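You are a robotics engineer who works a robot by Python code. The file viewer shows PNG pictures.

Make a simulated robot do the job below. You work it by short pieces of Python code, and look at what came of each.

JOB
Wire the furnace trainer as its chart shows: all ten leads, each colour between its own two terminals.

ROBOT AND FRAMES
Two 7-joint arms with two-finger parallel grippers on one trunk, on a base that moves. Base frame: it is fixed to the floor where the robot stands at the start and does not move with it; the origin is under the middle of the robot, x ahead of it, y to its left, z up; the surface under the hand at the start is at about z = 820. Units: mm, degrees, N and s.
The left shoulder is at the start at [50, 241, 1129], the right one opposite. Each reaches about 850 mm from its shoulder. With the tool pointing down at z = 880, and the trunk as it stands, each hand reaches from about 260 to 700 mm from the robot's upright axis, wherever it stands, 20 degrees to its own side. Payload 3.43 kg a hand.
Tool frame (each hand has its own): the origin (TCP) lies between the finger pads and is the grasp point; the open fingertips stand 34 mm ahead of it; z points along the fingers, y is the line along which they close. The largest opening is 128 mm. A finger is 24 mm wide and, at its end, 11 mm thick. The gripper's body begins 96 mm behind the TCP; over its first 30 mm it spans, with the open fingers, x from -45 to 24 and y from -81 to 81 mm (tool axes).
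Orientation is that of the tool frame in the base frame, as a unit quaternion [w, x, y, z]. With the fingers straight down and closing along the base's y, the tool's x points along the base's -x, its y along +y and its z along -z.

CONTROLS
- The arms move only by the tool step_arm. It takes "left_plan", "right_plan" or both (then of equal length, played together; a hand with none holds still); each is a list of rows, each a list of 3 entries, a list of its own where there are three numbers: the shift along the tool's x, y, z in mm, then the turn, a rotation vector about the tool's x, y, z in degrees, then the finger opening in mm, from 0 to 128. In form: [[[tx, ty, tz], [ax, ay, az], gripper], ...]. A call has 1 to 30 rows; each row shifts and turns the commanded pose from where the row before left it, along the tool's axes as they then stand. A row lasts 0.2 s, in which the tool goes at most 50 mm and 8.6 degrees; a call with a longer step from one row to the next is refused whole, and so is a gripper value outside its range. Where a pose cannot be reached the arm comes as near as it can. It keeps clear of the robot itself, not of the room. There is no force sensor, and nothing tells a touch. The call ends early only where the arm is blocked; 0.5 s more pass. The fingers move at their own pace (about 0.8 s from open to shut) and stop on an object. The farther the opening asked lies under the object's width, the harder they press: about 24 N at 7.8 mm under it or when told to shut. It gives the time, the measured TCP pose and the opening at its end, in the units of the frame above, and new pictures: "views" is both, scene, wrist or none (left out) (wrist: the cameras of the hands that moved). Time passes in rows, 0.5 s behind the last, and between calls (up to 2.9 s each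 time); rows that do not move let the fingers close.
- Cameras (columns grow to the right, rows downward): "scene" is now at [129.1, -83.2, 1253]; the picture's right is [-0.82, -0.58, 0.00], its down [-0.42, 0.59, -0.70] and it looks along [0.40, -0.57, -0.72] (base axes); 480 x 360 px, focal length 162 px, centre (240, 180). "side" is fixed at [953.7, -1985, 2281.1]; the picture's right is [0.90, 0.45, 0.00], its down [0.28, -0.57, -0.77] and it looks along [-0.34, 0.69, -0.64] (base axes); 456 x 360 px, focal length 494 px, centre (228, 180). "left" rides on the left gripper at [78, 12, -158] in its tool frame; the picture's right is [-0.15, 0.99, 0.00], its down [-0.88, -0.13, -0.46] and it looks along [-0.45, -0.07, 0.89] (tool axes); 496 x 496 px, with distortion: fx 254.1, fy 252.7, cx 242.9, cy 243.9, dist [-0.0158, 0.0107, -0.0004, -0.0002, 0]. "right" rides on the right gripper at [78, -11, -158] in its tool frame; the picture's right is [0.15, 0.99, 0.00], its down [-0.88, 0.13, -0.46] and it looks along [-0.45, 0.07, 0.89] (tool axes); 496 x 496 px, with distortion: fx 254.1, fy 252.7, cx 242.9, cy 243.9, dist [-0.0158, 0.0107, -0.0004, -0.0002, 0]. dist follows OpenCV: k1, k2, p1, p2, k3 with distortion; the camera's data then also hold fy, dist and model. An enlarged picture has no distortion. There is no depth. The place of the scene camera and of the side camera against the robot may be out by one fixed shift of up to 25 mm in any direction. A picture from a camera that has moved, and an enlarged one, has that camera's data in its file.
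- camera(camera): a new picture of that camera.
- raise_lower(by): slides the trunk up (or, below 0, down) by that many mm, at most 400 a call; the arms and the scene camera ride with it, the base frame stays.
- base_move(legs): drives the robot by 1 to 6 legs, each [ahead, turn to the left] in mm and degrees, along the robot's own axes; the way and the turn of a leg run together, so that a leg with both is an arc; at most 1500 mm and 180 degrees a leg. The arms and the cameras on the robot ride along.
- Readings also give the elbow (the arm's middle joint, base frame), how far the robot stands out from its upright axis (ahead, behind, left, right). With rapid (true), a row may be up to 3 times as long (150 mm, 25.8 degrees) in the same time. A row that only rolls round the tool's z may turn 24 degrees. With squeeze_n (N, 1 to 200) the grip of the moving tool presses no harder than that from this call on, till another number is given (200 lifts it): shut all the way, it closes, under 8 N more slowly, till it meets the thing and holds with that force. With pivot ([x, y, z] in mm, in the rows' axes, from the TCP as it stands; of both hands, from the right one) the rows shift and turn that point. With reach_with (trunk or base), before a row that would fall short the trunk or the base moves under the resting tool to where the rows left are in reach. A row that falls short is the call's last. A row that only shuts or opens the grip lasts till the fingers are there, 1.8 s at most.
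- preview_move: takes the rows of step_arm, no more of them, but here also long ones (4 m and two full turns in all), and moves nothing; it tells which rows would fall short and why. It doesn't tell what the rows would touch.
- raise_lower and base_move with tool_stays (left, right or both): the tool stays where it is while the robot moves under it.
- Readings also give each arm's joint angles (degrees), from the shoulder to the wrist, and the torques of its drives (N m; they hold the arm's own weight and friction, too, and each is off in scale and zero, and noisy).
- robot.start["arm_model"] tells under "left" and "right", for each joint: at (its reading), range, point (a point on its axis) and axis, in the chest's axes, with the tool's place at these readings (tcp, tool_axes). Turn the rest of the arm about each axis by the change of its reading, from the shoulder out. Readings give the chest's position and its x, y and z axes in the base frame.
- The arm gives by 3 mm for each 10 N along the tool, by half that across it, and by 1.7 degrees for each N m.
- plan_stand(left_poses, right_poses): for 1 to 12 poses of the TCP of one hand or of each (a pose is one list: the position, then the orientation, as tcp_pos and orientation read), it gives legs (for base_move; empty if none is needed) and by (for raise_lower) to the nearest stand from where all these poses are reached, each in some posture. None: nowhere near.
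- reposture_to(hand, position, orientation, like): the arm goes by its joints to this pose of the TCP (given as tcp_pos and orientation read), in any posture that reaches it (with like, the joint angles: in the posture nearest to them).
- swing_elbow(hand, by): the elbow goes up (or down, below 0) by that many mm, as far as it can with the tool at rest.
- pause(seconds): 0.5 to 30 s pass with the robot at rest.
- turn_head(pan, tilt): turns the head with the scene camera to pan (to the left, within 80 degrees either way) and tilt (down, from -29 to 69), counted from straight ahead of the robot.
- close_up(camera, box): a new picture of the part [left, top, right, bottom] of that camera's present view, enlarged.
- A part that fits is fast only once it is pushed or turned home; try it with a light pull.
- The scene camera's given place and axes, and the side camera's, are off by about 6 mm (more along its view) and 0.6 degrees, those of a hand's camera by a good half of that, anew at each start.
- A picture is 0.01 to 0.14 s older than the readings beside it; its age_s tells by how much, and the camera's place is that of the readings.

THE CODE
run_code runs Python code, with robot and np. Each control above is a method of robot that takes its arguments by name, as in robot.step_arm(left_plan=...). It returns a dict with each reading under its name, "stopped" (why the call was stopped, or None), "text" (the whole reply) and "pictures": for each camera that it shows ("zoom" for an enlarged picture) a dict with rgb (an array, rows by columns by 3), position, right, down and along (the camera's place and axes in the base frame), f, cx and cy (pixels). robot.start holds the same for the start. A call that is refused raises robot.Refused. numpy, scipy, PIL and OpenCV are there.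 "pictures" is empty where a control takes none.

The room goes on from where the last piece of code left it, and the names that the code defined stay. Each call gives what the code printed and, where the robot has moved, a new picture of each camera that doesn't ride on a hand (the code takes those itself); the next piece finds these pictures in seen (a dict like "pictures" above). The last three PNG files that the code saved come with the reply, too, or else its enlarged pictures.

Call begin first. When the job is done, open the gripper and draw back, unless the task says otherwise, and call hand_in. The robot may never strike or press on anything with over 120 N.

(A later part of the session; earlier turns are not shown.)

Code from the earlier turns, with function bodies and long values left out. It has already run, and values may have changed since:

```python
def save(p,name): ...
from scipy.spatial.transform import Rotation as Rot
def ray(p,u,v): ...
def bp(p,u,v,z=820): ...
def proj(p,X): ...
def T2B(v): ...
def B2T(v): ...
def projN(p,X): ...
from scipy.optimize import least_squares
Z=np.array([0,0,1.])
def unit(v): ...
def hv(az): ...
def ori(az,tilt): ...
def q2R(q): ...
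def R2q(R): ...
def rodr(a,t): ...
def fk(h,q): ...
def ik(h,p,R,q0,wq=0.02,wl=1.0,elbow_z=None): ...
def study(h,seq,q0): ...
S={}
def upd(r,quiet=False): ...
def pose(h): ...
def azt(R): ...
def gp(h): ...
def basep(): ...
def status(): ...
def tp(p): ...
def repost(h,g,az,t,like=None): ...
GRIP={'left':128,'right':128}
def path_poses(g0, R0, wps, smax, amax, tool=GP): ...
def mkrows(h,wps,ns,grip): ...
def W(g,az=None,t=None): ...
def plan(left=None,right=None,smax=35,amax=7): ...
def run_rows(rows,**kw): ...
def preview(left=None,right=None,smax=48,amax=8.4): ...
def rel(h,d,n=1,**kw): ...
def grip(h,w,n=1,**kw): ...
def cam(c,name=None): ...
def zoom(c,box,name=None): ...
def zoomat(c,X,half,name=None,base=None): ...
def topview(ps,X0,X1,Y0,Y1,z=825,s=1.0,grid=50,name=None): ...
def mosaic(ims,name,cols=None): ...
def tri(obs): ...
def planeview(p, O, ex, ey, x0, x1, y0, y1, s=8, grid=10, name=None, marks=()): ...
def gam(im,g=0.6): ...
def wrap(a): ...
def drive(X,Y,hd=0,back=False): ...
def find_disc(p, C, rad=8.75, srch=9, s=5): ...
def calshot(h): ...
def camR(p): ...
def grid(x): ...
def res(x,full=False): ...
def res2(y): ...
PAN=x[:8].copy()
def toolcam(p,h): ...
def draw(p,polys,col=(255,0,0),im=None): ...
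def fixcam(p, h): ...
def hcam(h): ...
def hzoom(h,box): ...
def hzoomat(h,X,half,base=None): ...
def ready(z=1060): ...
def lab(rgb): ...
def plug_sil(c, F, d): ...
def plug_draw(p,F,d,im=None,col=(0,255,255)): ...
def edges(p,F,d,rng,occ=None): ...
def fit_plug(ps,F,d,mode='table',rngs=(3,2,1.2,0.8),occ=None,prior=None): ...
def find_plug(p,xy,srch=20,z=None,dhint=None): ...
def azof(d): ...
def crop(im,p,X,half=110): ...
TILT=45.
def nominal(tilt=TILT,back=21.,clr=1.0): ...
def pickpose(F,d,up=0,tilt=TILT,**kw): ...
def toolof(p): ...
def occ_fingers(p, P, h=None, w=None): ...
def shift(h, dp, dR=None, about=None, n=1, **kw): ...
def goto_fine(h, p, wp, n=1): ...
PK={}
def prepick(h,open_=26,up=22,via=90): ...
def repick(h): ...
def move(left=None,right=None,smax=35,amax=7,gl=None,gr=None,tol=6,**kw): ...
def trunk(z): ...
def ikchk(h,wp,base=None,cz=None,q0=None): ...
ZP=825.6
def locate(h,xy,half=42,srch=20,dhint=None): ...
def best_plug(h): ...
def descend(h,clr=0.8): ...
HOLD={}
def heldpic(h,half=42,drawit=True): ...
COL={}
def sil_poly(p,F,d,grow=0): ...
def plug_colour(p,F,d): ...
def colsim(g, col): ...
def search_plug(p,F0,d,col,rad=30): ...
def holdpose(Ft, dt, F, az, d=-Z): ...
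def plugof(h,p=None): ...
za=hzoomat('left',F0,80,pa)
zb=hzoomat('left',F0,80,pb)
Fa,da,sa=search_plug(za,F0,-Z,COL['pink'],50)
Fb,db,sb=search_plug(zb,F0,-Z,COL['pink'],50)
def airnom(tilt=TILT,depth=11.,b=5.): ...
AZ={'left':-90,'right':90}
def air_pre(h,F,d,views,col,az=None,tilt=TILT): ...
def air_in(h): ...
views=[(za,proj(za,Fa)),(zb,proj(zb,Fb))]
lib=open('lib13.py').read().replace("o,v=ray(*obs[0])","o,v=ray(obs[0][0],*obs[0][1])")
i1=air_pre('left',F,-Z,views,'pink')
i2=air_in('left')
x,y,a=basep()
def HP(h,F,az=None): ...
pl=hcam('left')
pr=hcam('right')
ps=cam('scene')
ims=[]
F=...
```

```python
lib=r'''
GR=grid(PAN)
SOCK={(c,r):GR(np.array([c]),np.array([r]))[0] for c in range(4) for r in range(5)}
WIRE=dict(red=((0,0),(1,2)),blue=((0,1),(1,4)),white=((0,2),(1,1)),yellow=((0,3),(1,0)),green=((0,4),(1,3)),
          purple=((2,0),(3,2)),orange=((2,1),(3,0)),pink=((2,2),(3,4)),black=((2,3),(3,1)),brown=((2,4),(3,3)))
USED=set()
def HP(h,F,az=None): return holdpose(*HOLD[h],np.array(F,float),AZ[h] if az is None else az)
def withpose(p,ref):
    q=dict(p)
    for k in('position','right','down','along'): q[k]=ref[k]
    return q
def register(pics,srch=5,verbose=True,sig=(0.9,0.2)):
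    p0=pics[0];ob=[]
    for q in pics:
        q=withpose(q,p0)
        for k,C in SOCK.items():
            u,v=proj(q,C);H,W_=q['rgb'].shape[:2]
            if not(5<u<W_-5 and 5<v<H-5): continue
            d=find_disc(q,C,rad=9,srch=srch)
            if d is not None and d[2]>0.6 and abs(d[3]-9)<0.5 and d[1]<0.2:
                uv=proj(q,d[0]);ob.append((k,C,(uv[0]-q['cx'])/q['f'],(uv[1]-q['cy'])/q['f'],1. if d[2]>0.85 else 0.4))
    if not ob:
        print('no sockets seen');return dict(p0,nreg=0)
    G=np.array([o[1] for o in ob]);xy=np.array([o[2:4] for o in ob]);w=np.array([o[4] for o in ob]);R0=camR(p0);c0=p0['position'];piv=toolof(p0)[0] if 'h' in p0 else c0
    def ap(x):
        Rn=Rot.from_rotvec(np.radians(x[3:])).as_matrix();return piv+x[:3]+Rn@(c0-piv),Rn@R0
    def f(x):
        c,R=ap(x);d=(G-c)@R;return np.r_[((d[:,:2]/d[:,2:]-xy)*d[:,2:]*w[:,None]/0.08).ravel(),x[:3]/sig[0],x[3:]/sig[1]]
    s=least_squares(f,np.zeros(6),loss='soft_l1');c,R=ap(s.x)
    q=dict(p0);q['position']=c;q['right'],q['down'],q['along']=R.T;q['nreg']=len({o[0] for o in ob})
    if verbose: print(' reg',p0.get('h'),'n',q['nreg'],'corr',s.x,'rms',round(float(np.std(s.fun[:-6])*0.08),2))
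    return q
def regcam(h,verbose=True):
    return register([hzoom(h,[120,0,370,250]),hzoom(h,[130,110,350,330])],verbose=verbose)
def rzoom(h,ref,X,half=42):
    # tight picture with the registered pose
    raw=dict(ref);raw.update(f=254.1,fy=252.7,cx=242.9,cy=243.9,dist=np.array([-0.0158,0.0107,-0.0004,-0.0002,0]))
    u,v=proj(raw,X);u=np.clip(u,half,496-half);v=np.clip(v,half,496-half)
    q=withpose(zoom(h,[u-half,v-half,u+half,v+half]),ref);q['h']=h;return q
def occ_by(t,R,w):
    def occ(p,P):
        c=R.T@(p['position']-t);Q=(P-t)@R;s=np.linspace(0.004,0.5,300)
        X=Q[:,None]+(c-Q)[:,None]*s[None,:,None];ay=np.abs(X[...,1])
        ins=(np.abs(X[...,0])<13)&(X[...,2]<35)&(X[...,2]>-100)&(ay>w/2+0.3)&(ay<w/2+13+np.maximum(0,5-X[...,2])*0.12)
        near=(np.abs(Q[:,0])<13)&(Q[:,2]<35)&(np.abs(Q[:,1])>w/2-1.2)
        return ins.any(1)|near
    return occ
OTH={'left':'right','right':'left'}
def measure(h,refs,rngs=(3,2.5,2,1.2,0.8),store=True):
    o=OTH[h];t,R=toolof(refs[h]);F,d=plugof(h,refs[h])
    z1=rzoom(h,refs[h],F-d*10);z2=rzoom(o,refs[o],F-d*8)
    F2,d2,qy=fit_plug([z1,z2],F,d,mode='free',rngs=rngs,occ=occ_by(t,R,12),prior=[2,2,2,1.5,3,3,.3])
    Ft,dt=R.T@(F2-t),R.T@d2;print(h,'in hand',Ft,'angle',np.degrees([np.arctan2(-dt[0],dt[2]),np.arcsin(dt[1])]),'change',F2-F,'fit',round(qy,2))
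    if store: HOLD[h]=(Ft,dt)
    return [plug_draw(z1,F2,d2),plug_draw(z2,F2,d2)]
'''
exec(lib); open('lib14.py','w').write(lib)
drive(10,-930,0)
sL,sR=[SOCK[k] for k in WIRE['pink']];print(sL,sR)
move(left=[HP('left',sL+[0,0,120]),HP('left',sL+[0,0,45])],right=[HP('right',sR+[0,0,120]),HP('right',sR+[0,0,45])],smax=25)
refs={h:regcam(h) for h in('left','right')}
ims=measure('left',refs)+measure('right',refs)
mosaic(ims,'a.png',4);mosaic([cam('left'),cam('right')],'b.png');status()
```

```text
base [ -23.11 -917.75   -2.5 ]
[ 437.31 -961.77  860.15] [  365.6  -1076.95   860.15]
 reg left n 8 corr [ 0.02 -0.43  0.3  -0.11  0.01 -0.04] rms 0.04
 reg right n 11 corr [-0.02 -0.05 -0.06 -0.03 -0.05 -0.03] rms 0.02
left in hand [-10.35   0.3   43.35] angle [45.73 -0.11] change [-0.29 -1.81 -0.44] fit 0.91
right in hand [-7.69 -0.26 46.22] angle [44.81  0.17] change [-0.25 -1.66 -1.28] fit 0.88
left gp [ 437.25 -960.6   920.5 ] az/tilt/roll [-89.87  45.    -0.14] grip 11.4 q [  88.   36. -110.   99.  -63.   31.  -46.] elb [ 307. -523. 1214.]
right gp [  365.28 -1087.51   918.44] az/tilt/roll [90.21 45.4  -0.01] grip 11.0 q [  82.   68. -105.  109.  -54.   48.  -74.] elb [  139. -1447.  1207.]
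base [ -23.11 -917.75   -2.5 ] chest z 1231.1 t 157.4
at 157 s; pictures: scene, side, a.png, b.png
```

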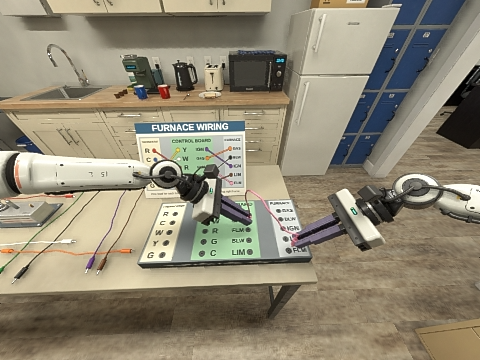

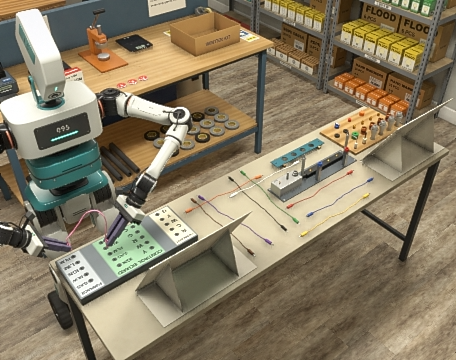

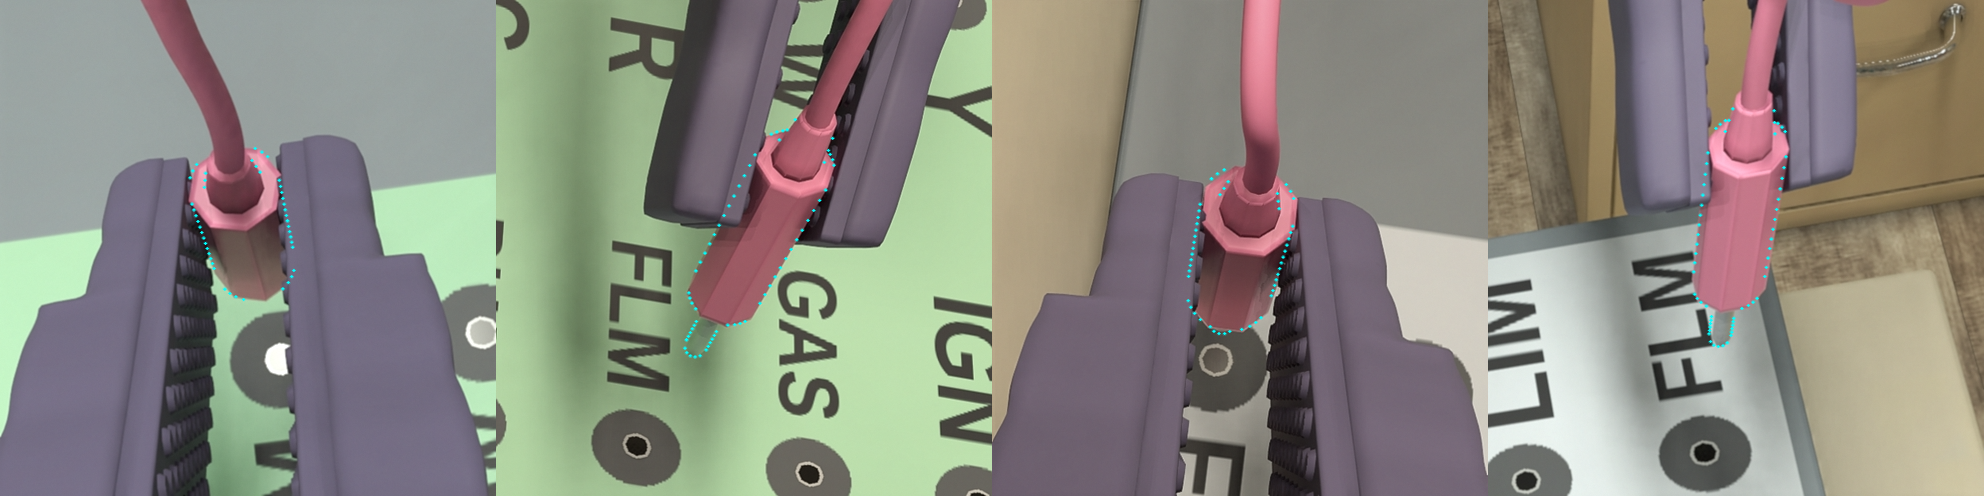

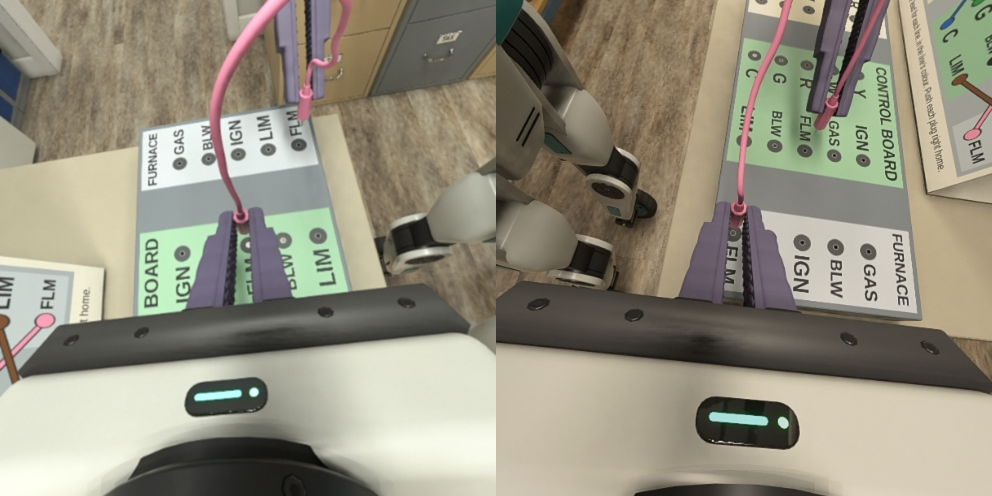

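```python
lib=r'''
def align(h,C,up,tol=0.3,nmax=5,verbose=True):
    for i in range(nmax+1):
        ref=regcam(h,False);F,d=plugof(h,ref);tip=F+d*14;e=C+Z*(up-14)-tip;ang=np.degrees(np.arccos(np.clip(-d[2],-1,1)))
        if verbose: print(f'  {h} n{ref["nreg"]} tip err',e,'lean',round(ang,2))
        if (np.linalg.norm(e[:2])<tol and abs(e[2])<1.2 and ang<0.9) or i==nmax: break
        c=np.cross(d,-Z);dR=Rot.from_rotvec(c).as_matrix() if ang>0.5 else None
        t,R=pose(h);shift(h,e,dR,about=t+R@(HOLD[h][0]+HOLD[h][1]*14),n=max(1,int(np.linalg.norm(e)/12)+1))
    return ref
def look(h,C,ref=None,refo=None,half=30):
    ref=ref or regcam(h,False);o=OTH[h];refo=refo or regcam(o,False);F,d=plugof(h,ref)
    z2=rzoom(o,refo,C+Z*14,half);im=plug_draw(z2,F,d);im=draw(z2,[[C]],im=im)
    print(f'  {h} front face rel. socket',F-C,'lean',np.degrees(d[:2]),'grip',S[h+'_grip_width']);return im
'''
exec(lib); open('lib15.py','w').write(lib)
ref=align('left',sL,17)
refs['left']=ref;refs['right']=regcam('right')
ims=measure('left',refs,rngs=(1.2,0.8),store=False)
ims.append(look('left',sL,ref,refs['right']))
mosaic(ims,'a.png')
```

```text
left n8 tip err [ -0.22   1.86 -25.69] lean 0.64
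  left n8 tip err [ 0.46  0.03 -0.34] lean 0.25
  left n8 tip err [-0.71 -0.16 -1.76] lean 0.24
  left n8 tip err [ 0.87 -1.13 -0.23] lean 0.22
  left n8 tip err [-0.07 -0.04 -0.27] lean 0.25
 reg right n 10 corr [-0.   -0.02  0.05 -0.03 -0.03 -0.04] rms 0.03
left in hand [-10.41   0.33  43.33] angle [45.77 -0.06] change [-0.03  0.06 -0.02] fit 0.97
  left front face rel. socket [ 0.13  0.03 17.27] lean [-0.25  0.06] grip 11.4
at 160 s; pictures: scene, side, a.png
```

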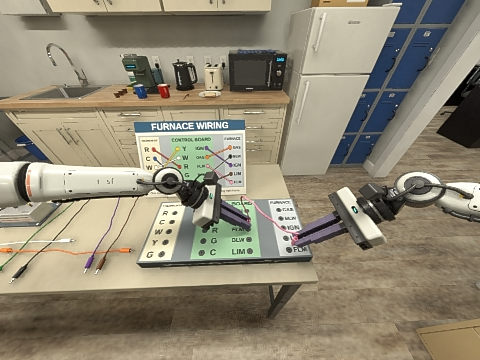

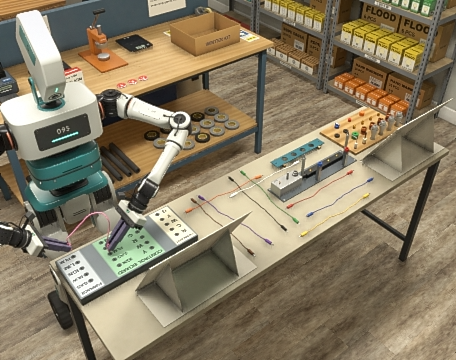

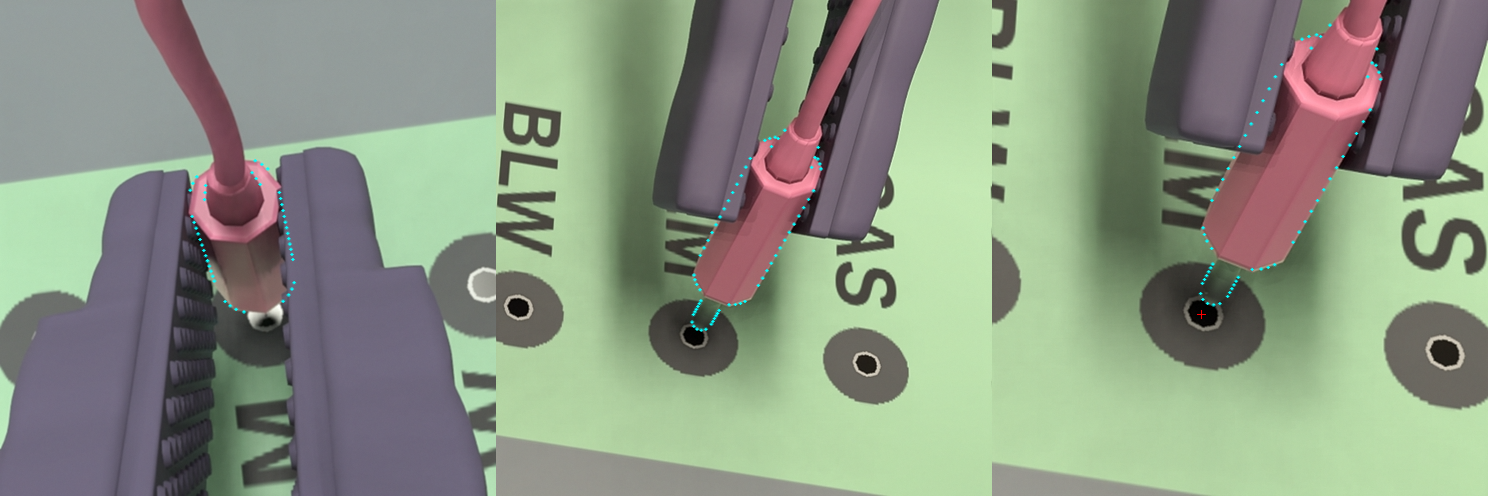

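```python
ims=[]
for dz in(7,6,5):
    shift('left',[0,0,-dz],n=3);ims.append(look('left',sL));print(S['left_joint torques'])
mosaic(ims,'a.png')
```

```text
left front face rel. socket [ 1.17 -0.28 12.54] lean [-0.19  0.01] grip 11.4
[16.84, 0.36, 9.05, 0.34, 0.15, -0.52, -0.02]
  left front face rel. socket [ 0.42 -0.07  6.45] lean [-0.17 -0.02] grip 11.4
[16.41, 0.21, 9.01, 0.59, 0.12, -0.64, -0.03]
  left front face rel. socket [ 0.55 -0.16  4.16] lean [-0.26 -0.32] grip 11.4
[13.85, 0.18, 6.02, -0.91, -0.34, -0.53, -0.06]
at 163 s; pictures: scene, side, a.png
```

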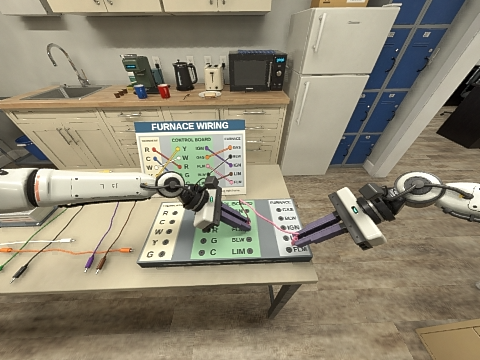

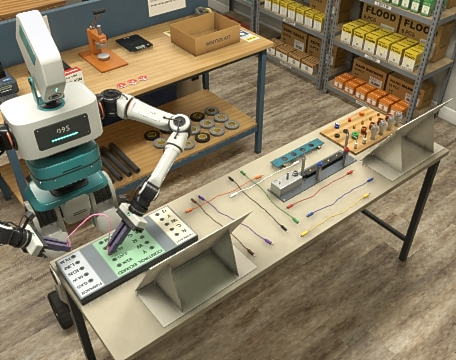

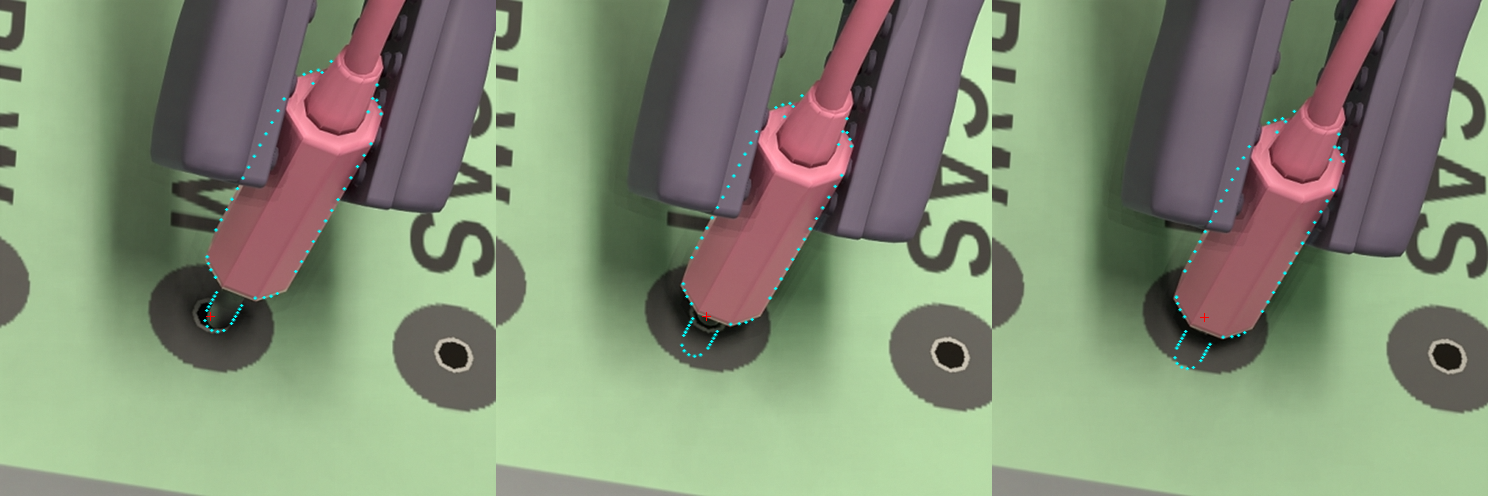

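```python
lib=r'''
def jac(h):
    q=np.array(S[h+'_joint angles']);p,R,_=fk(h,q);g=p+R@[-8,0,45];J=[]
    for i in range(7):
        q2=q.copy();q2[i]+=0.01;p2,R2,_=fk(h,q2);J.append((p2+R2@[-8,0,45]-g)/np.radians(0.01)/1000)
    return np.array(J)
def force(h,t0):
    return -np.linalg.lstsq(jac(h)[:4],(np.array(S[h+'_joint torques'])-t0)[:4],rcond=None)[0]
def fz(h,t0):
    j=jac(h)[:4,2];return float(-j@(np.array(S[h+'_joint torques'])-t0)[:4]/(j@j))
'''
exec(lib); open('lib16.py','w').write(lib)
t0=np.array([16.6,0.3,9.0,0.5,0.13,-0.6,0]);print(fz('left',t0))
ims=[]
for dz in(4,3):
    shift('left',[0,0,-dz],n=3);ims.append(look('left',sL));print(S['left_joint torques'],force('left',t0),fz('left',t0))
mosaic(ims,'a.png')
```

```text
6.757794318463946
  left front face rel. socket [ 0.44 -0.61  0.09] lean [-0.07 -0.39] grip 11.3
[13.88, 0.63, 5.12, -0.32, -0.29, 0.07, 0.0] [ 0.15 -0.52  7.39] 7.669576689774733
  left front face rel. socket [ 0.41 -0.63  0.01] lean [-0.13 -0.75] grip 11.3
[10.87, -0.34, 2.57, -1.91, -0.8, -0.11, -0.04] [-3.54  4.75 17.86] 14.133390278307747
at 164 s; pictures: scene, side, a.png
```

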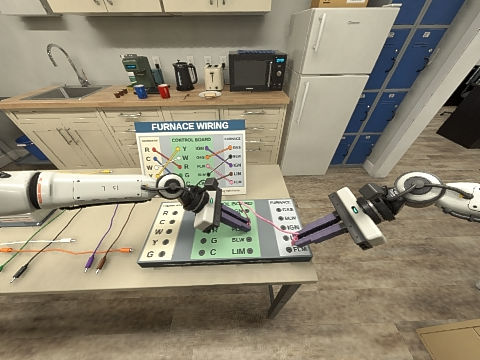

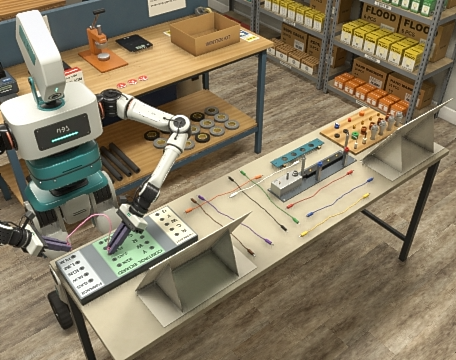

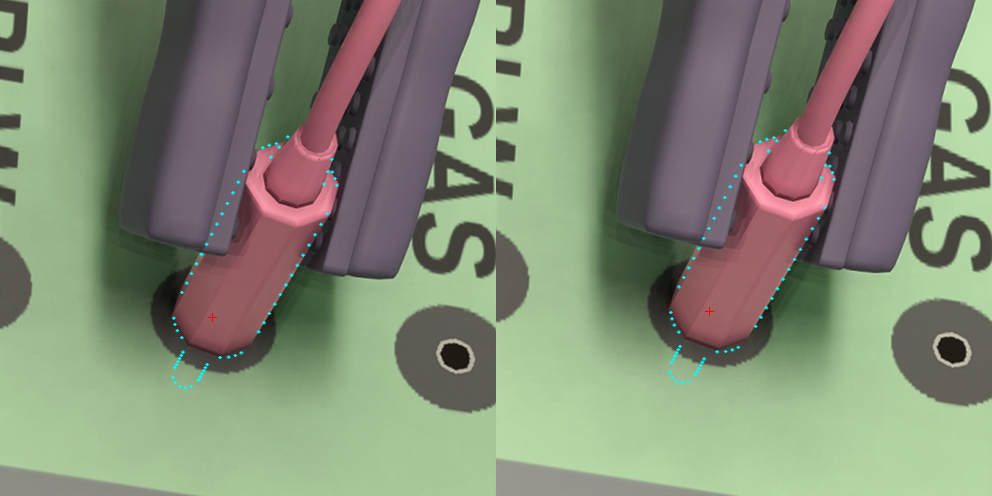

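```python
ims=[]
for dz in(-5,-2,-1.5,7):
    shift('left',[0,0,-dz],n=2);ims.append(look('left',sL));print(force('left',t0),fz('left',t0))
mosaic(ims[2:],'a.png')
```

```text
left front face rel. socket [ 0.35 -0.69  0.02] lean [-0.11 -0.48] grip 11.3
[0.53 0.14 3.53] 3.749149192102042
  left front face rel. socket [ 0.35 -0.71  0.04] lean [-0.21 -0.28] grip 11.3
[-0.67 -0.03 -0.92] -1.2545656307101563
  left front face rel. socket [ 0.33 -0.74  0.06] lean [-0.23 -0.05] grip 11.3
[ 1.12 -2.45 -6.39] -4.836022554920647
  left front face rel. socket [ 0.32 -0.71  0.03] lean [-0.09 -0.39] grip 11.3
[-1.1   1.77 12.04] 10.766411465948304
at 167 s; pictures: scene, side, a.png
```

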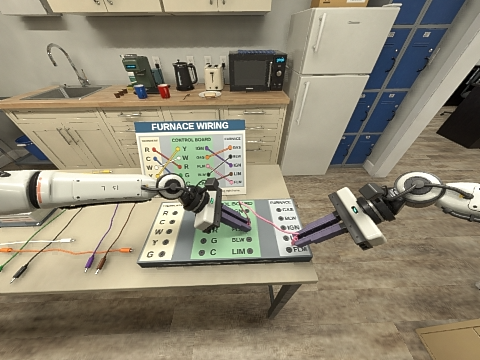

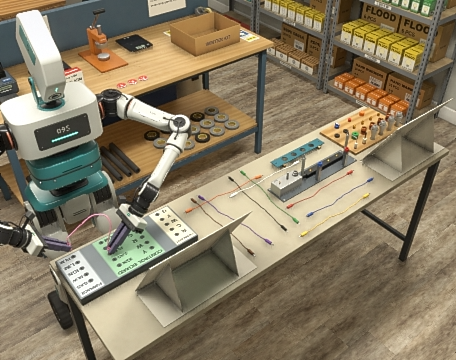

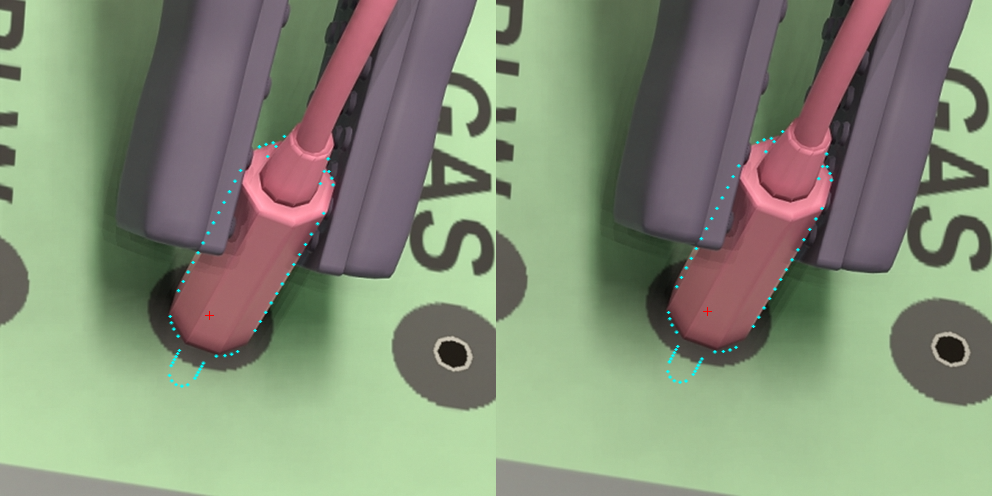

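```python
lib=r'''
def depth(h,C):
    ref=regcam(h,False);F,d=plugof(h,ref);return F-C,d,ref
def insert(h,C,fmax=26):
    align(h,C,17.5,tol=0.55,nmax=4);t0=np.array(S[h+'_joint torques'])
    shift(h,[0,0,-8],n=3);e,d,ref=depth(h,C);f=fz(h,t0);print('  in',e,'fz',round(f,1))
    if e[2]>13.3 or f>9:
        shift(h,[0,0,8],n=2);raise RuntimeError('pin did not enter')
    if abs(f)<3: t0=(t0+np.array(S[h+'_joint torques']))/2
    last=e[2]
    for dz in(7,5,3,2.5,2.5,2.5):
        shift(h,[0,0,-dz],n=3);e,d,ref=depth(h,C);f=fz(h,t0);print('  push',e,'lean',np.degrees(d[:2]),'fz',round(f,1))
        if (e[2]<1.0 and f>12) or f>fmax: break
    if e[2]>1.0: print('  NOT HOME');return False
    z0=e[2];up=f/2.5+1.5;shift(h,[0,0,up],n=2);e,d,ref=depth(h,C);f=fz(h,t0);print('  pull',e,'fz',round(f,1));ok=e[2]<z0+0.4
    shift(h,[0,0,-5.5],n=2);e,d,ref=depth(h,C);f=fz(h,t0);print('  press',e,'fz',round(f,1))
    shift(h,[0,0,max(0,f/2.5-0.7)],n=1);return ok
'''
exec(lib); open('lib17.py','w').write(lib)
shift('left',[0,0,3.5])
ok=insert('right',sR);print(ok)
mosaic([look('right',sR)],'a.png')
```

```text
right n10 tip err [  1.1    3.33 -22.37] lean 0.53
  right n6 tip err [-1.03 -1.2  -3.17] lean 0.17
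  right n7 tip err [ 0.81 -0.03 -0.07] lean 0.23
  right n7 tip err [-0.04 -0.06  0.55] lean 0.2
  in [ 0.08  0.09 10.53] fz 0.4
  push [0.05 0.08 5.52] lean [0.11 0.16] fz 4.7
  push [0.15 0.23 1.04] lean [0.12 0.43] fz 4.7
  push [0.19 0.34 0.12] lean [0.17 0.45] fz 8.0
  push [0.31 0.73 0.02] lean [0.26 0.84] fz 11.4
  push [ 0.37  0.96 -0.07] lean [0.14 1.1 ] fz 14.1
  pull [0.36 1.07 0.05] fz 3.0
  press [ 0.4   1.08 -0.04] fz 12.5
True
  right front face rel. socket [0.37 1.11 0.02] lean [0.2  0.65] grip 11.1
at 176 s; pictures: scene, side, a.png
```

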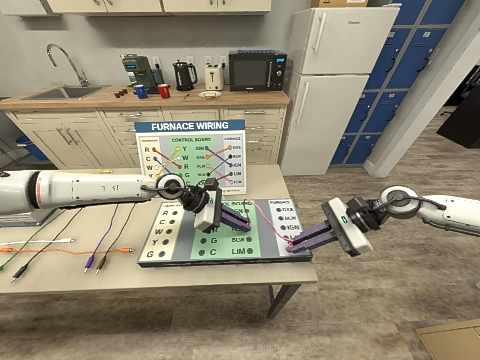

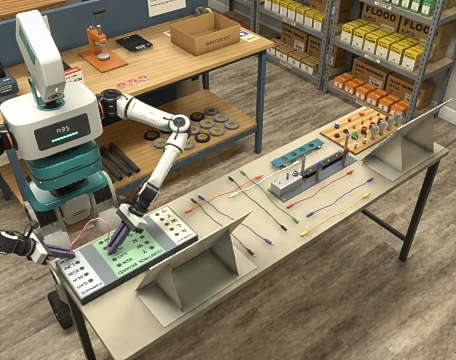

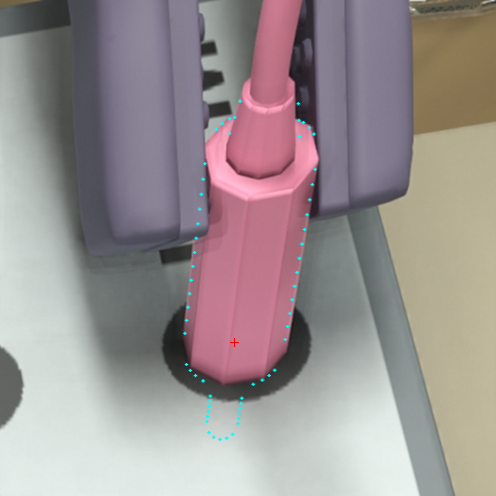

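```python
lib=r'''
def release(hs=('left','right'),w=22,up=110):
    for h in hs: GRIP[h]=w
    run_rows({h:[[[0,0,0],[0,0,0],float(w)]] for h in hs})
    wp={}
    for h in hs:
        g=gp(h);R=pose(h)[1];o=-unit(R[:,2]*[1,1,0]);wp[h]=[W(g+o*28+Z*12),W(g+o*60+Z*45),W(g+o*80+Z*up)]
    move(**wp,smax=20)
'''
exec(lib); open('lib18.py','w').write(lib)
release();USED.update(WIRE['pink'])
upd(robot.pause(seconds=1))
z=zoomat('scene',(430,-980,900),80)
mosaic([cam('left'),cam('right'),z],'a.png');status()
```

```text
left gp [ 438.44 -876.4   987.25] az/tilt/roll [-89.85  45.44   0.14] grip 22.6 q [  91.   52. -102.  105.  -57.   44.  -52.] elb [ 254. -459. 1230.]
right gp [  366.76 -1165.54   986.45] az/tilt/roll [89.79 44.84  0.03] grip 22.0 q [ 84.  77. -94. 106. -50.  65. -77.] elb [   90. -1464.  1222.]
base [ -23.15 -917.66   -2.5 ] chest z 1231.6 t 180.9
at 181 s; pictures: scene, side, a.png
```

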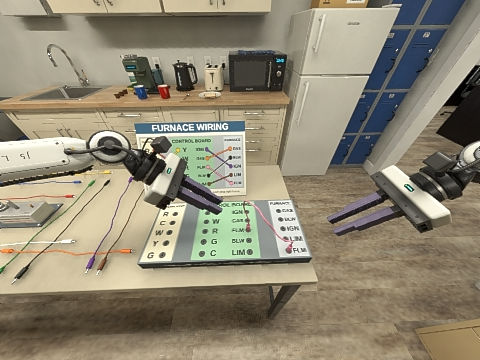

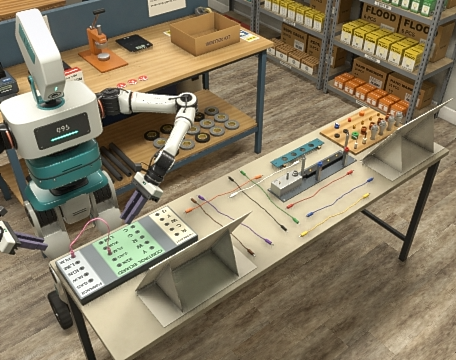

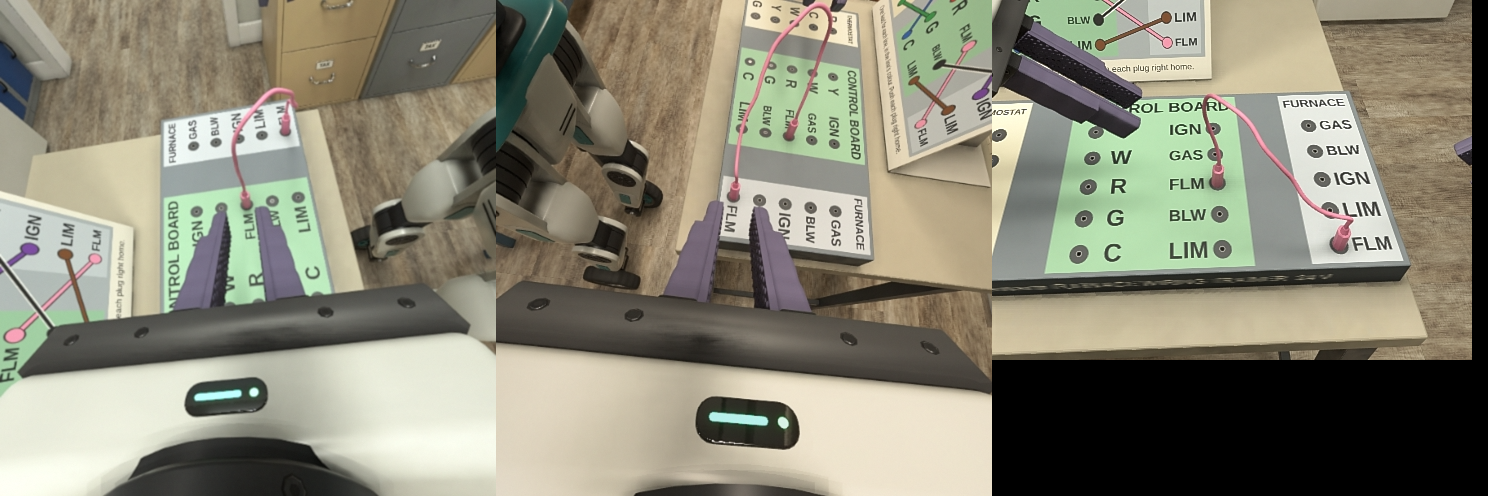

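```python
lib=r'''
def best_plug(h):
    F,d=PK[h];F2,d2,z2,qy=PK[h+'2'];z1=PK[h+'1']
    v1=unit(F-z1['position']);v2=unit(F2-z2['position']);c1=(v1@d)/-v1[2];c2=(v2@d)/-v2[2]
    ds=(F2-F)@d;e=ds*c2*0.8**2/(c2**2*0.8**2+c1**2*0.6**2+2*0.45**2)
    X=F2+v2*e/v2[2];print(h,'plug estimate',X)
    return X,unit(d*0.6+d2*0.4)
def overview(h,xy,daz,tilt=0,z=950,back=40,w=70):
    az=daz+180;move(**{h:W(np.array([xy[0],xy[1],z])-hv(az)*back,az,tilt)},**{'g'+h[0]:w})
def pick(h,col,open_=26):
    COL[col]=plug_colour(PK[h+'1'],*PK[h]);i2=prepick(h,open_=open_)
    F,d=PK[h];F2,d2,_,qy=PK[h+'2']
    if qy<0.6 or np.linalg.norm(F2-F)>6 or abs(wrap(azof(d2)-azof(d)))>4:
        mosaic([i2],'a.png');raise RuntimeError('refit doubtful')
    i3=descend(h);grip(h,0);print('width',S[h+'_grip_width']);HOLD[h]=(HOLD[h][0]+[-0.6,0,-0.6],HOLD[h][1])
    return [i2,heldpic(h)[0]]
'''
exec(lib); open('lib19.py','w').write(lib)
move(left=W((400,-800,1110),-90,20),right=W((360,-1120,1110),90,20))
ready(1110);drive(30,-620,0);trunk(1170)
overview('left',(735,-425),0,tilt=-20,z=940,back=-25)
p=hcam('left');topview(p,560,840,-640,-200,z=ZP,s=2,grid=50,name='b.png');status()
```

```text
base [  24.59 -626.07    2.9 ]
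left gp [ 709.51 -425.02  937.75] az/tilt/roll [179.94 -19.78   0.15] grip 70.4 q [  98.   19. -104.   56.  -88.   68. -146.] elb [ 357. -283. 1210.]
right gp [ 414.41 -741.75 1056.42] az/tilt/roll [92.95 20.19 -0.29] grip 22.0 q [109.  54. -86. 116. -62.  84. -26.] elb [  285. -1095.  1239.]
base [  24.59 -626.07    2.9 ] chest z 1169.4 t 196.8
at 197 s; pictures: scene, side, b.png
```

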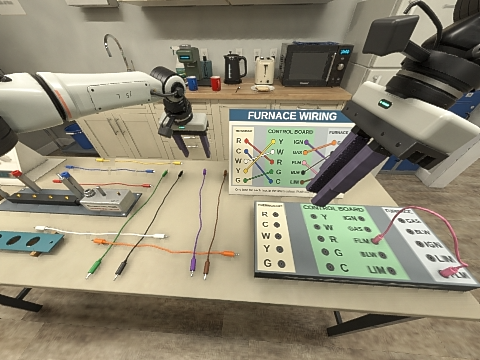

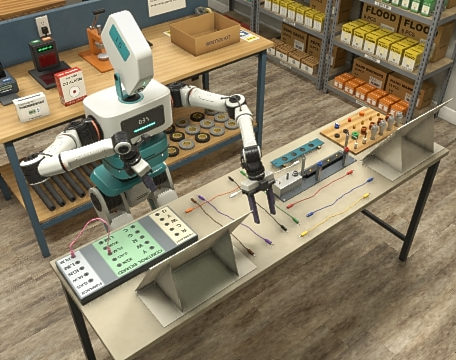

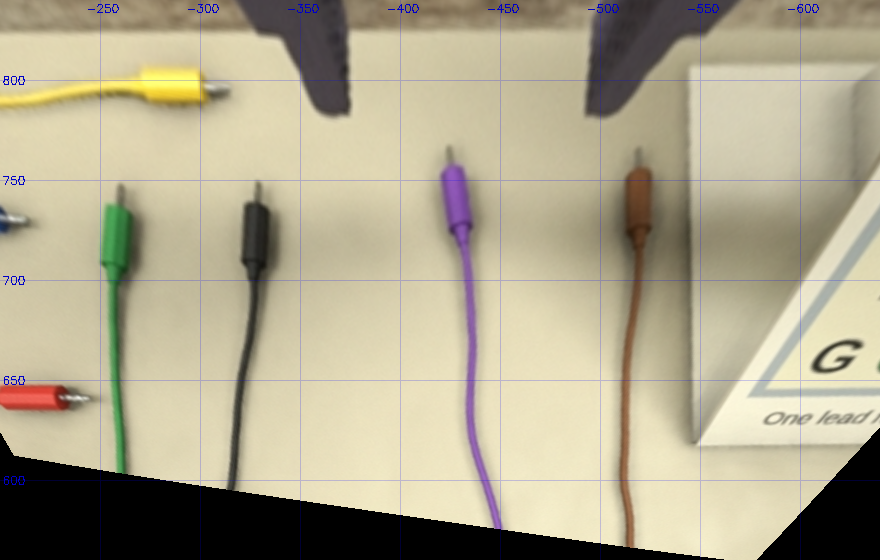

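```python
i1=locate('left',(740,-428));F,d=PK['left'];preview(left=[pickpose(F,d,90),pickpose(F,d,0)])
ims=pick('left','purple');mosaic([i1]+ims,'a.png');status()
```

```text
left plug [ 753.93 -425.57  825.6 ] az 8.7 fit 0.92
every row is in reach
left refit: along -1.82 across 0.31 daz -0.33 fit 0.94
left plug estimate [ 753.55 -425.39  824.84]
corner z 821.2426842442555 plug in tool [-4.5   0.12 45.41] nominal [-6.24  0.   45.46]
width 11.3
left gp [ 738.15 -428.21  834.81] az/tilt/roll [-171.3   -45.04    0.03] grip 11.3 q [  89.   20. -118.   72. -134.   47.  -93.] elb [ 354. -276. 1153.]
right gp [ 414.68 -741.85 1056.52] az/tilt/roll [92.95 20.19 -0.29] grip 22.0 q [109.  54. -87. 116. -62.  84. -26.] elb [  286. -1097.  1238.]
base [  24.59 -626.07    2.9 ] chest z 1171.4 t 200.3
at 200 s; pictures: scene, side, a.png
```

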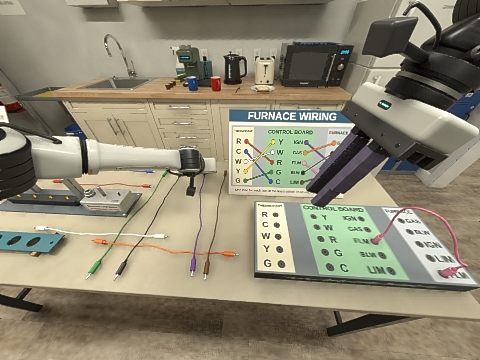

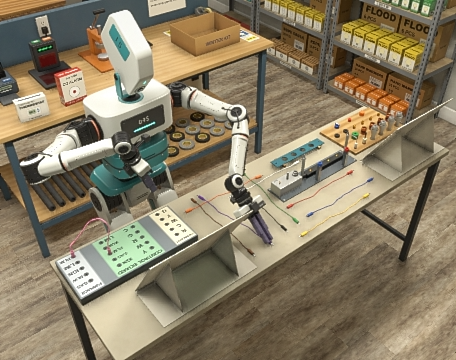

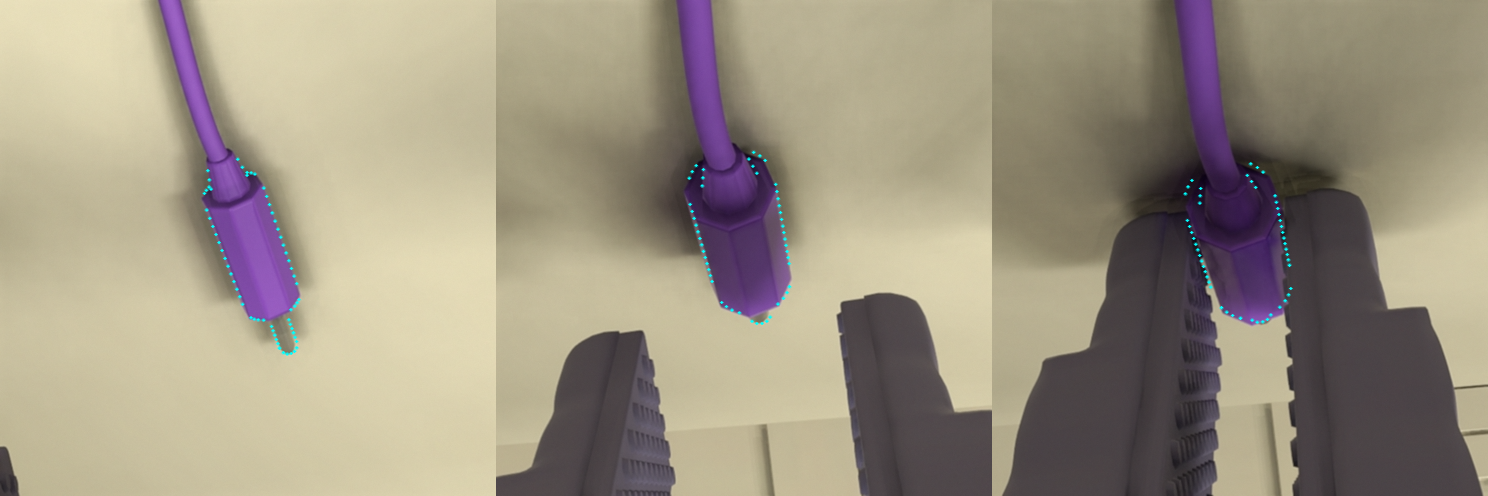

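```python
lib=r'''
def RB(v):
    x,y,a=basep();return np.array([x,y,0])+Rot.from_euler('z',a,degrees=True).apply(v)
def hang_views(h,col,F0=None,rad=50):
    # h is the free hand
    o=OTH[h];sg=1 if h=='left' else -1;a=basep()[2];Rz=Rot.from_euler('z',a,degrees=True)
    if F0 is None: F0=plugof(o)[0]+Rz.apply([0,sg*53,-295])
    zs=[]
    for off,az in(([60,sg*62,40],-130*sg),([-55,sg*72,40],-90*sg)):
        move(**{h:W(F0+Rz.apply(off),az+a,55)},**{'g'+h[0]:60});upd(robot.pause(seconds=0.7));zs.append(hzoomat(h,F0,80))
    r=[search_plug(z,F0,-Z,COL[col],rad) for z in zs];views=[(z,proj(z,q[0])) for z,q in zip(zs,r)]
    X,e=tri(views);F,d,qy=fit_plug(zs,X,unit(r[0][1]+r[1][1]),mode='free')
    print('scores',r[0][2],r[1][2],'miss',e,'F',F,'d',d,'fit',round(qy,2),'off',F-F0)
    vs=[]
    for z in zs:
        Fi,_,_=fit_plug([z],F,d,mode='free',rngs=(2.5,1.5,1),prior=[2,2,2,1,1,1,.3]);vs.append((z,proj(z,Fi)))
    PK[h+'V']=(F,d,vs,min(r[0][2],r[1][2]),e.max())
    return [crop(plug_draw(z,F,d),z,F,150) for z in zs]
'''
exec(lib); open('lib20.py','w').write(lib)
g=gp('left')
move(left=[W(g+[0,0,30],188.7,-45),W((700,-430,950),190,-30),W((600,-440,1080),210,0)],right=[W(RB((380,-200,1060)),93,25)]*3,smax=22)
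trunk(1222)
move(left=[W((500,-470,1230),250,30),W(RB((420,60,1295)),-87,45)],smax=20)
ims=hang_views('right','purple');mosaic(ims,'a.png');status()
```

```text
scores 0.7303179 0.7018174 miss [0.15 0.15] F [ 435.81 -602.99  990.26] d [ 0.    0.02 -1.  ] fit 0.91 off [-9.74  1.94  5.22]
left gp [ 441.71 -543.78 1294.83] az/tilt/roll [-87.13  45.1   -0.28] grip 11.3 q [123.  46. -88.  93. -38.  77. -35.] elb [ 245. -162. 1352.]
right gp [ 393.97 -677.41 1026.77] az/tilt/roll [92.98 54.82 -0.4 ] grip 59.8 q [ 78.  69. -86. 124. -57.  45. -53.] elb [  235. -1137.  1200.]
base [  24.59 -626.07    2.9 ] chest z 1225.8 t 215.8
at 216 s; pictures: scene, side, a.png
```

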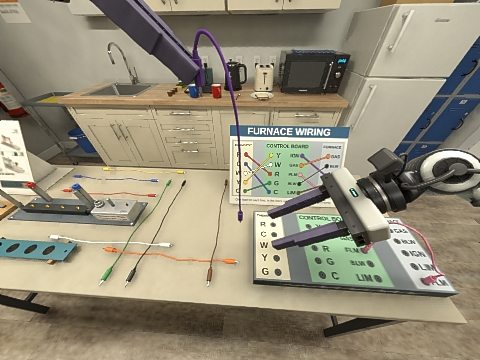

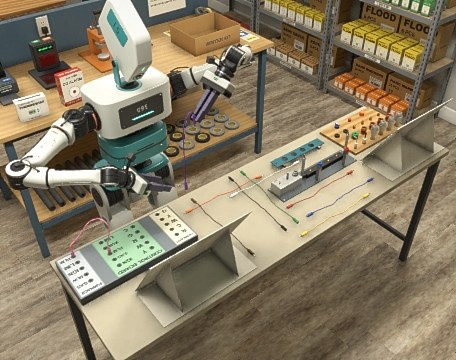

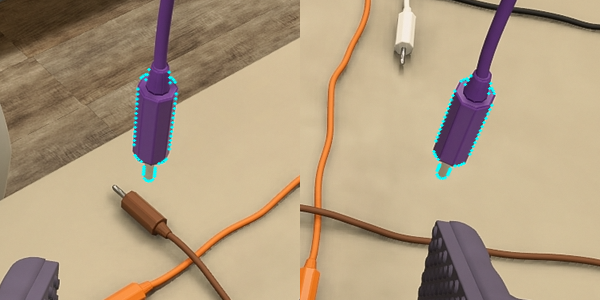

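```python
lib=r'''
def air_grab(h,col,tilt=TILT):
    F,d,vs,sc,e=PK[h+'V'];assert sc>0.3 and e<3
    i1=air_pre(h,F,d if -d[2]<0.998 else -Z,vs,col,tilt=tilt);assert np.linalg.norm(PK[h+'A'][0]-F)<7
    air_in(h);grip(h,0);print('width',S[h+'_grip_width']);assert 10<S[h+'_grip_width']<13.5
    return [i1,heldpic(h)[0]]
def together(z=1100):
    a=basep()[2];wp={}
    for h,sg in(('left',1),('right',-1)):
        F=plugof(h)[0];T_=RB((410,sg*65,z));M=(F+T_)/2;M[:2]=RB((415,sg*(85 if F[2]>z else 50),0))[:2]
        wp[h]=[HP(h,M,AZ[h]+a),HP(h,T_,AZ[h]+a)]
    move(**wp,smax=25)
def hover(col,up=50,hi=1090):
    sL,sR=[SOCK[k] for k in WIRE[col]]
    move(left=[HP('left',[sL[0],sL[1],hi]),HP('left',sL+Z*up)],right=[HP('right',[sR[0],sR[1],hi]),HP('right',sR+Z*up)],smax=22)
    return remeasure()
def remeasure():
    refs={h:regcam(h) for h in('left','right')}
    return measure('left',refs)+measure('right',refs)
def small(ims,half=170): return [i[248-half:248+half,248-half:248+half] for i in ims]
'''
exec(lib); open('lib21.py','w').write(lib)
i0=air_grab('right','purple');together();drive(20,-940,0)
ims=hover('purple');mosaic(small(i0[1:]+ims),'a.png');mosaic([cam('left'),cam('right')],'b.png');status()
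```

```text
right air plug [ 436.43 -602.42  990.89] was [ 435.81 -602.99  990.26] miss [0.67 0.45 0.27] score 0.65 0.99
width 11.5
base [  23.65 -934.02    1.3 ]
 reg left n 8 corr [ 0.2   0.43  0.06 -0.07 -0.05  0.04] rms 0.03
 reg right n 16 corr [-0.39 -0.49 -0.07 -0.01 -0.01  0.09] rms 0.04
left in hand [-5.18  0.2  43.66] angle [45.14 -0.34] change [-0.2   0.86  0.76] fit 0.74
right in hand [-11.28  -0.25  41.62] angle [44.58 -0.21] change [-0.25 -0.07  0.12] fit 0.87
left gp [ 508.06 -954.05  927.67] az/tilt/roll [-90.15  44.91   0.12] grip 11.3 q [  83.   33. -101.   90.  -60.   41.  -54.] elb [ 334. -536. 1193.]
right gp [  439.57 -1076.83   926.11] az/tilt/roll [89.74 45.02  0.14] grip 11.5 q [ 70.  67. -88. 109. -61.  50. -65.] elb [  215. -1449.  1181.]
base [  23.65 -934.02    1.3 ] chest z 1229.1 t 234.7
at 235 s; pictures: scene, side, a.png, b.png
```

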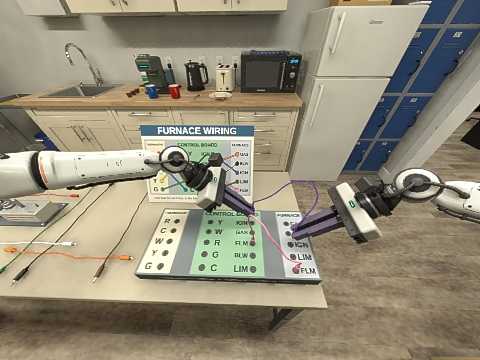

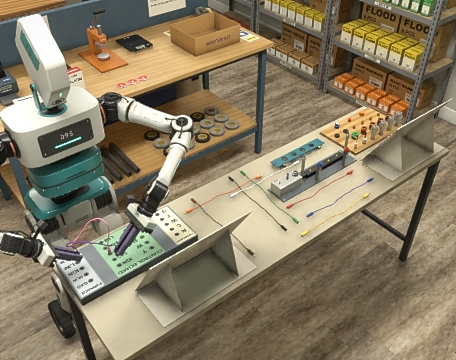

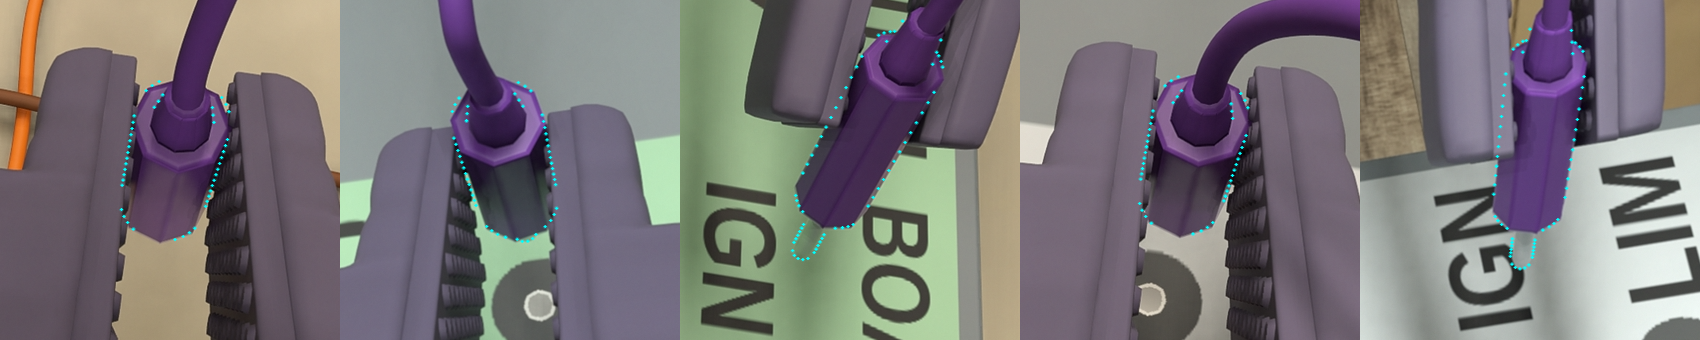

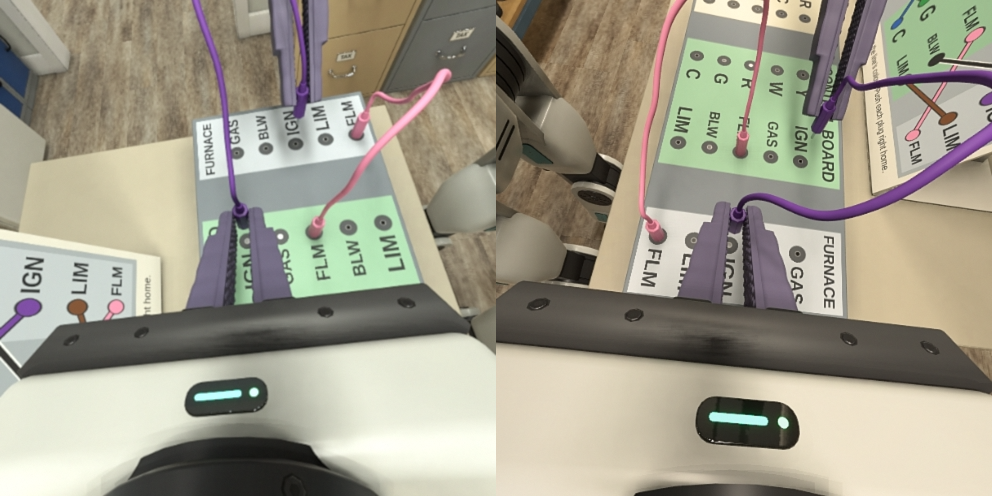

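```python
lib=r'''
def insert(h,C,fmax=24):
    align(h,C,17.5,tol=0.6,nmax=4,verbose=False);t0=np.array(S[h+'_joint torques']);e0,d,ref=depth(h,C)
    shift(h,[0,0,-8],n=3);e,d,ref=depth(h,C);f=fz(h,t0);log=[f'{h} n{ref["nreg"]} start {e0} in {e} f{f:.0f}']
    if e[2]>13.3 or f>9:
        print(log);shift(h,[0,0,8],n=2);raise RuntimeError('pin did not enter')
    if abs(f)<3: t0=(t0+np.array(S[h+'_joint torques']))/2
    cmd=e[2]
    for dz in(7,5,3,2.5,2.5,2.5):
        shift(h,[0,0,-dz],n=3);cmd-=dz;e,d,ref=depth(h,C);f=fz(h,t0);log.append(f'{e[2]:.2f}/{f:.0f}N')
        if (e[2]<1.0 and (f>12 or (f>9 and cmd<-7))) or f>fmax: break
    if e[2]>1.0: print(*log,'NOT HOME',e);return False
    z0=e[2];over=z0-cmd;up=min(over-1.0,f/1.8)+1.0;shift(h,[0,0,up],n=2);e,d,ref=depth(h,C);f=fz(h,t0)
    if f>-1.5: shift(h,[0,0,(f+3.5)/2.3],n=1);e,d,ref=depth(h,C);f=fz(h,t0)
    log.append(f'pull {e[2]:.2f}/{f:.0f}N');ok=e[2]<z0+0.4
    shift(h,[0,0,-5.5],n=2);e,d,ref=depth(h,C);f=fz(h,t0);log.append(f'press {e}/{f:.0f}N')
    shift(h,[0,0,max(0,f/2.3-0.7)],n=1);print(*log,ok);return ok
def seat(col,order=('left','right')):
    C=dict(zip(('left','right'),[SOCK[k] for k in WIRE[col]]));ims=[];ok=True
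    for h in order: ok=insert(h,C[h]) and ok
    for h in order: ims.append(look(h,C[h],half=34))
    return ok,ims
'''
exec(lib); open('lib22.py','w').write(lib)
ok,ims=seat('purple');mosaic(ims,'a.png')
```

```text
left n7 start [-0.13  0.03 16.86] in [ 0.08 -0.08 10.24] f6 5.90/11N 1.16/10N 0.29/15N pull 0.42/-1N press [ 0.19 -0.12  0.48]/7N True
right n11 start [ 0.21  0.09 18.03] in [-0.09  0.12 10.93] f2 5.89/4N 1.78/6N 0.03/7N 0.03/10N -0.03/14N pull -0.02/-2N press [ 0.    0.05 -0.01]/8N True
  left front face rel. socket [ 0.07 -0.07  0.3 ] lean [ 0.55 -0.12] grip 11.3
  right front face rel. socket [0.01 0.08 0.01] lean [-0.03  0.31] grip 11.5
at 251 s; pictures: scene, side, a.png
```

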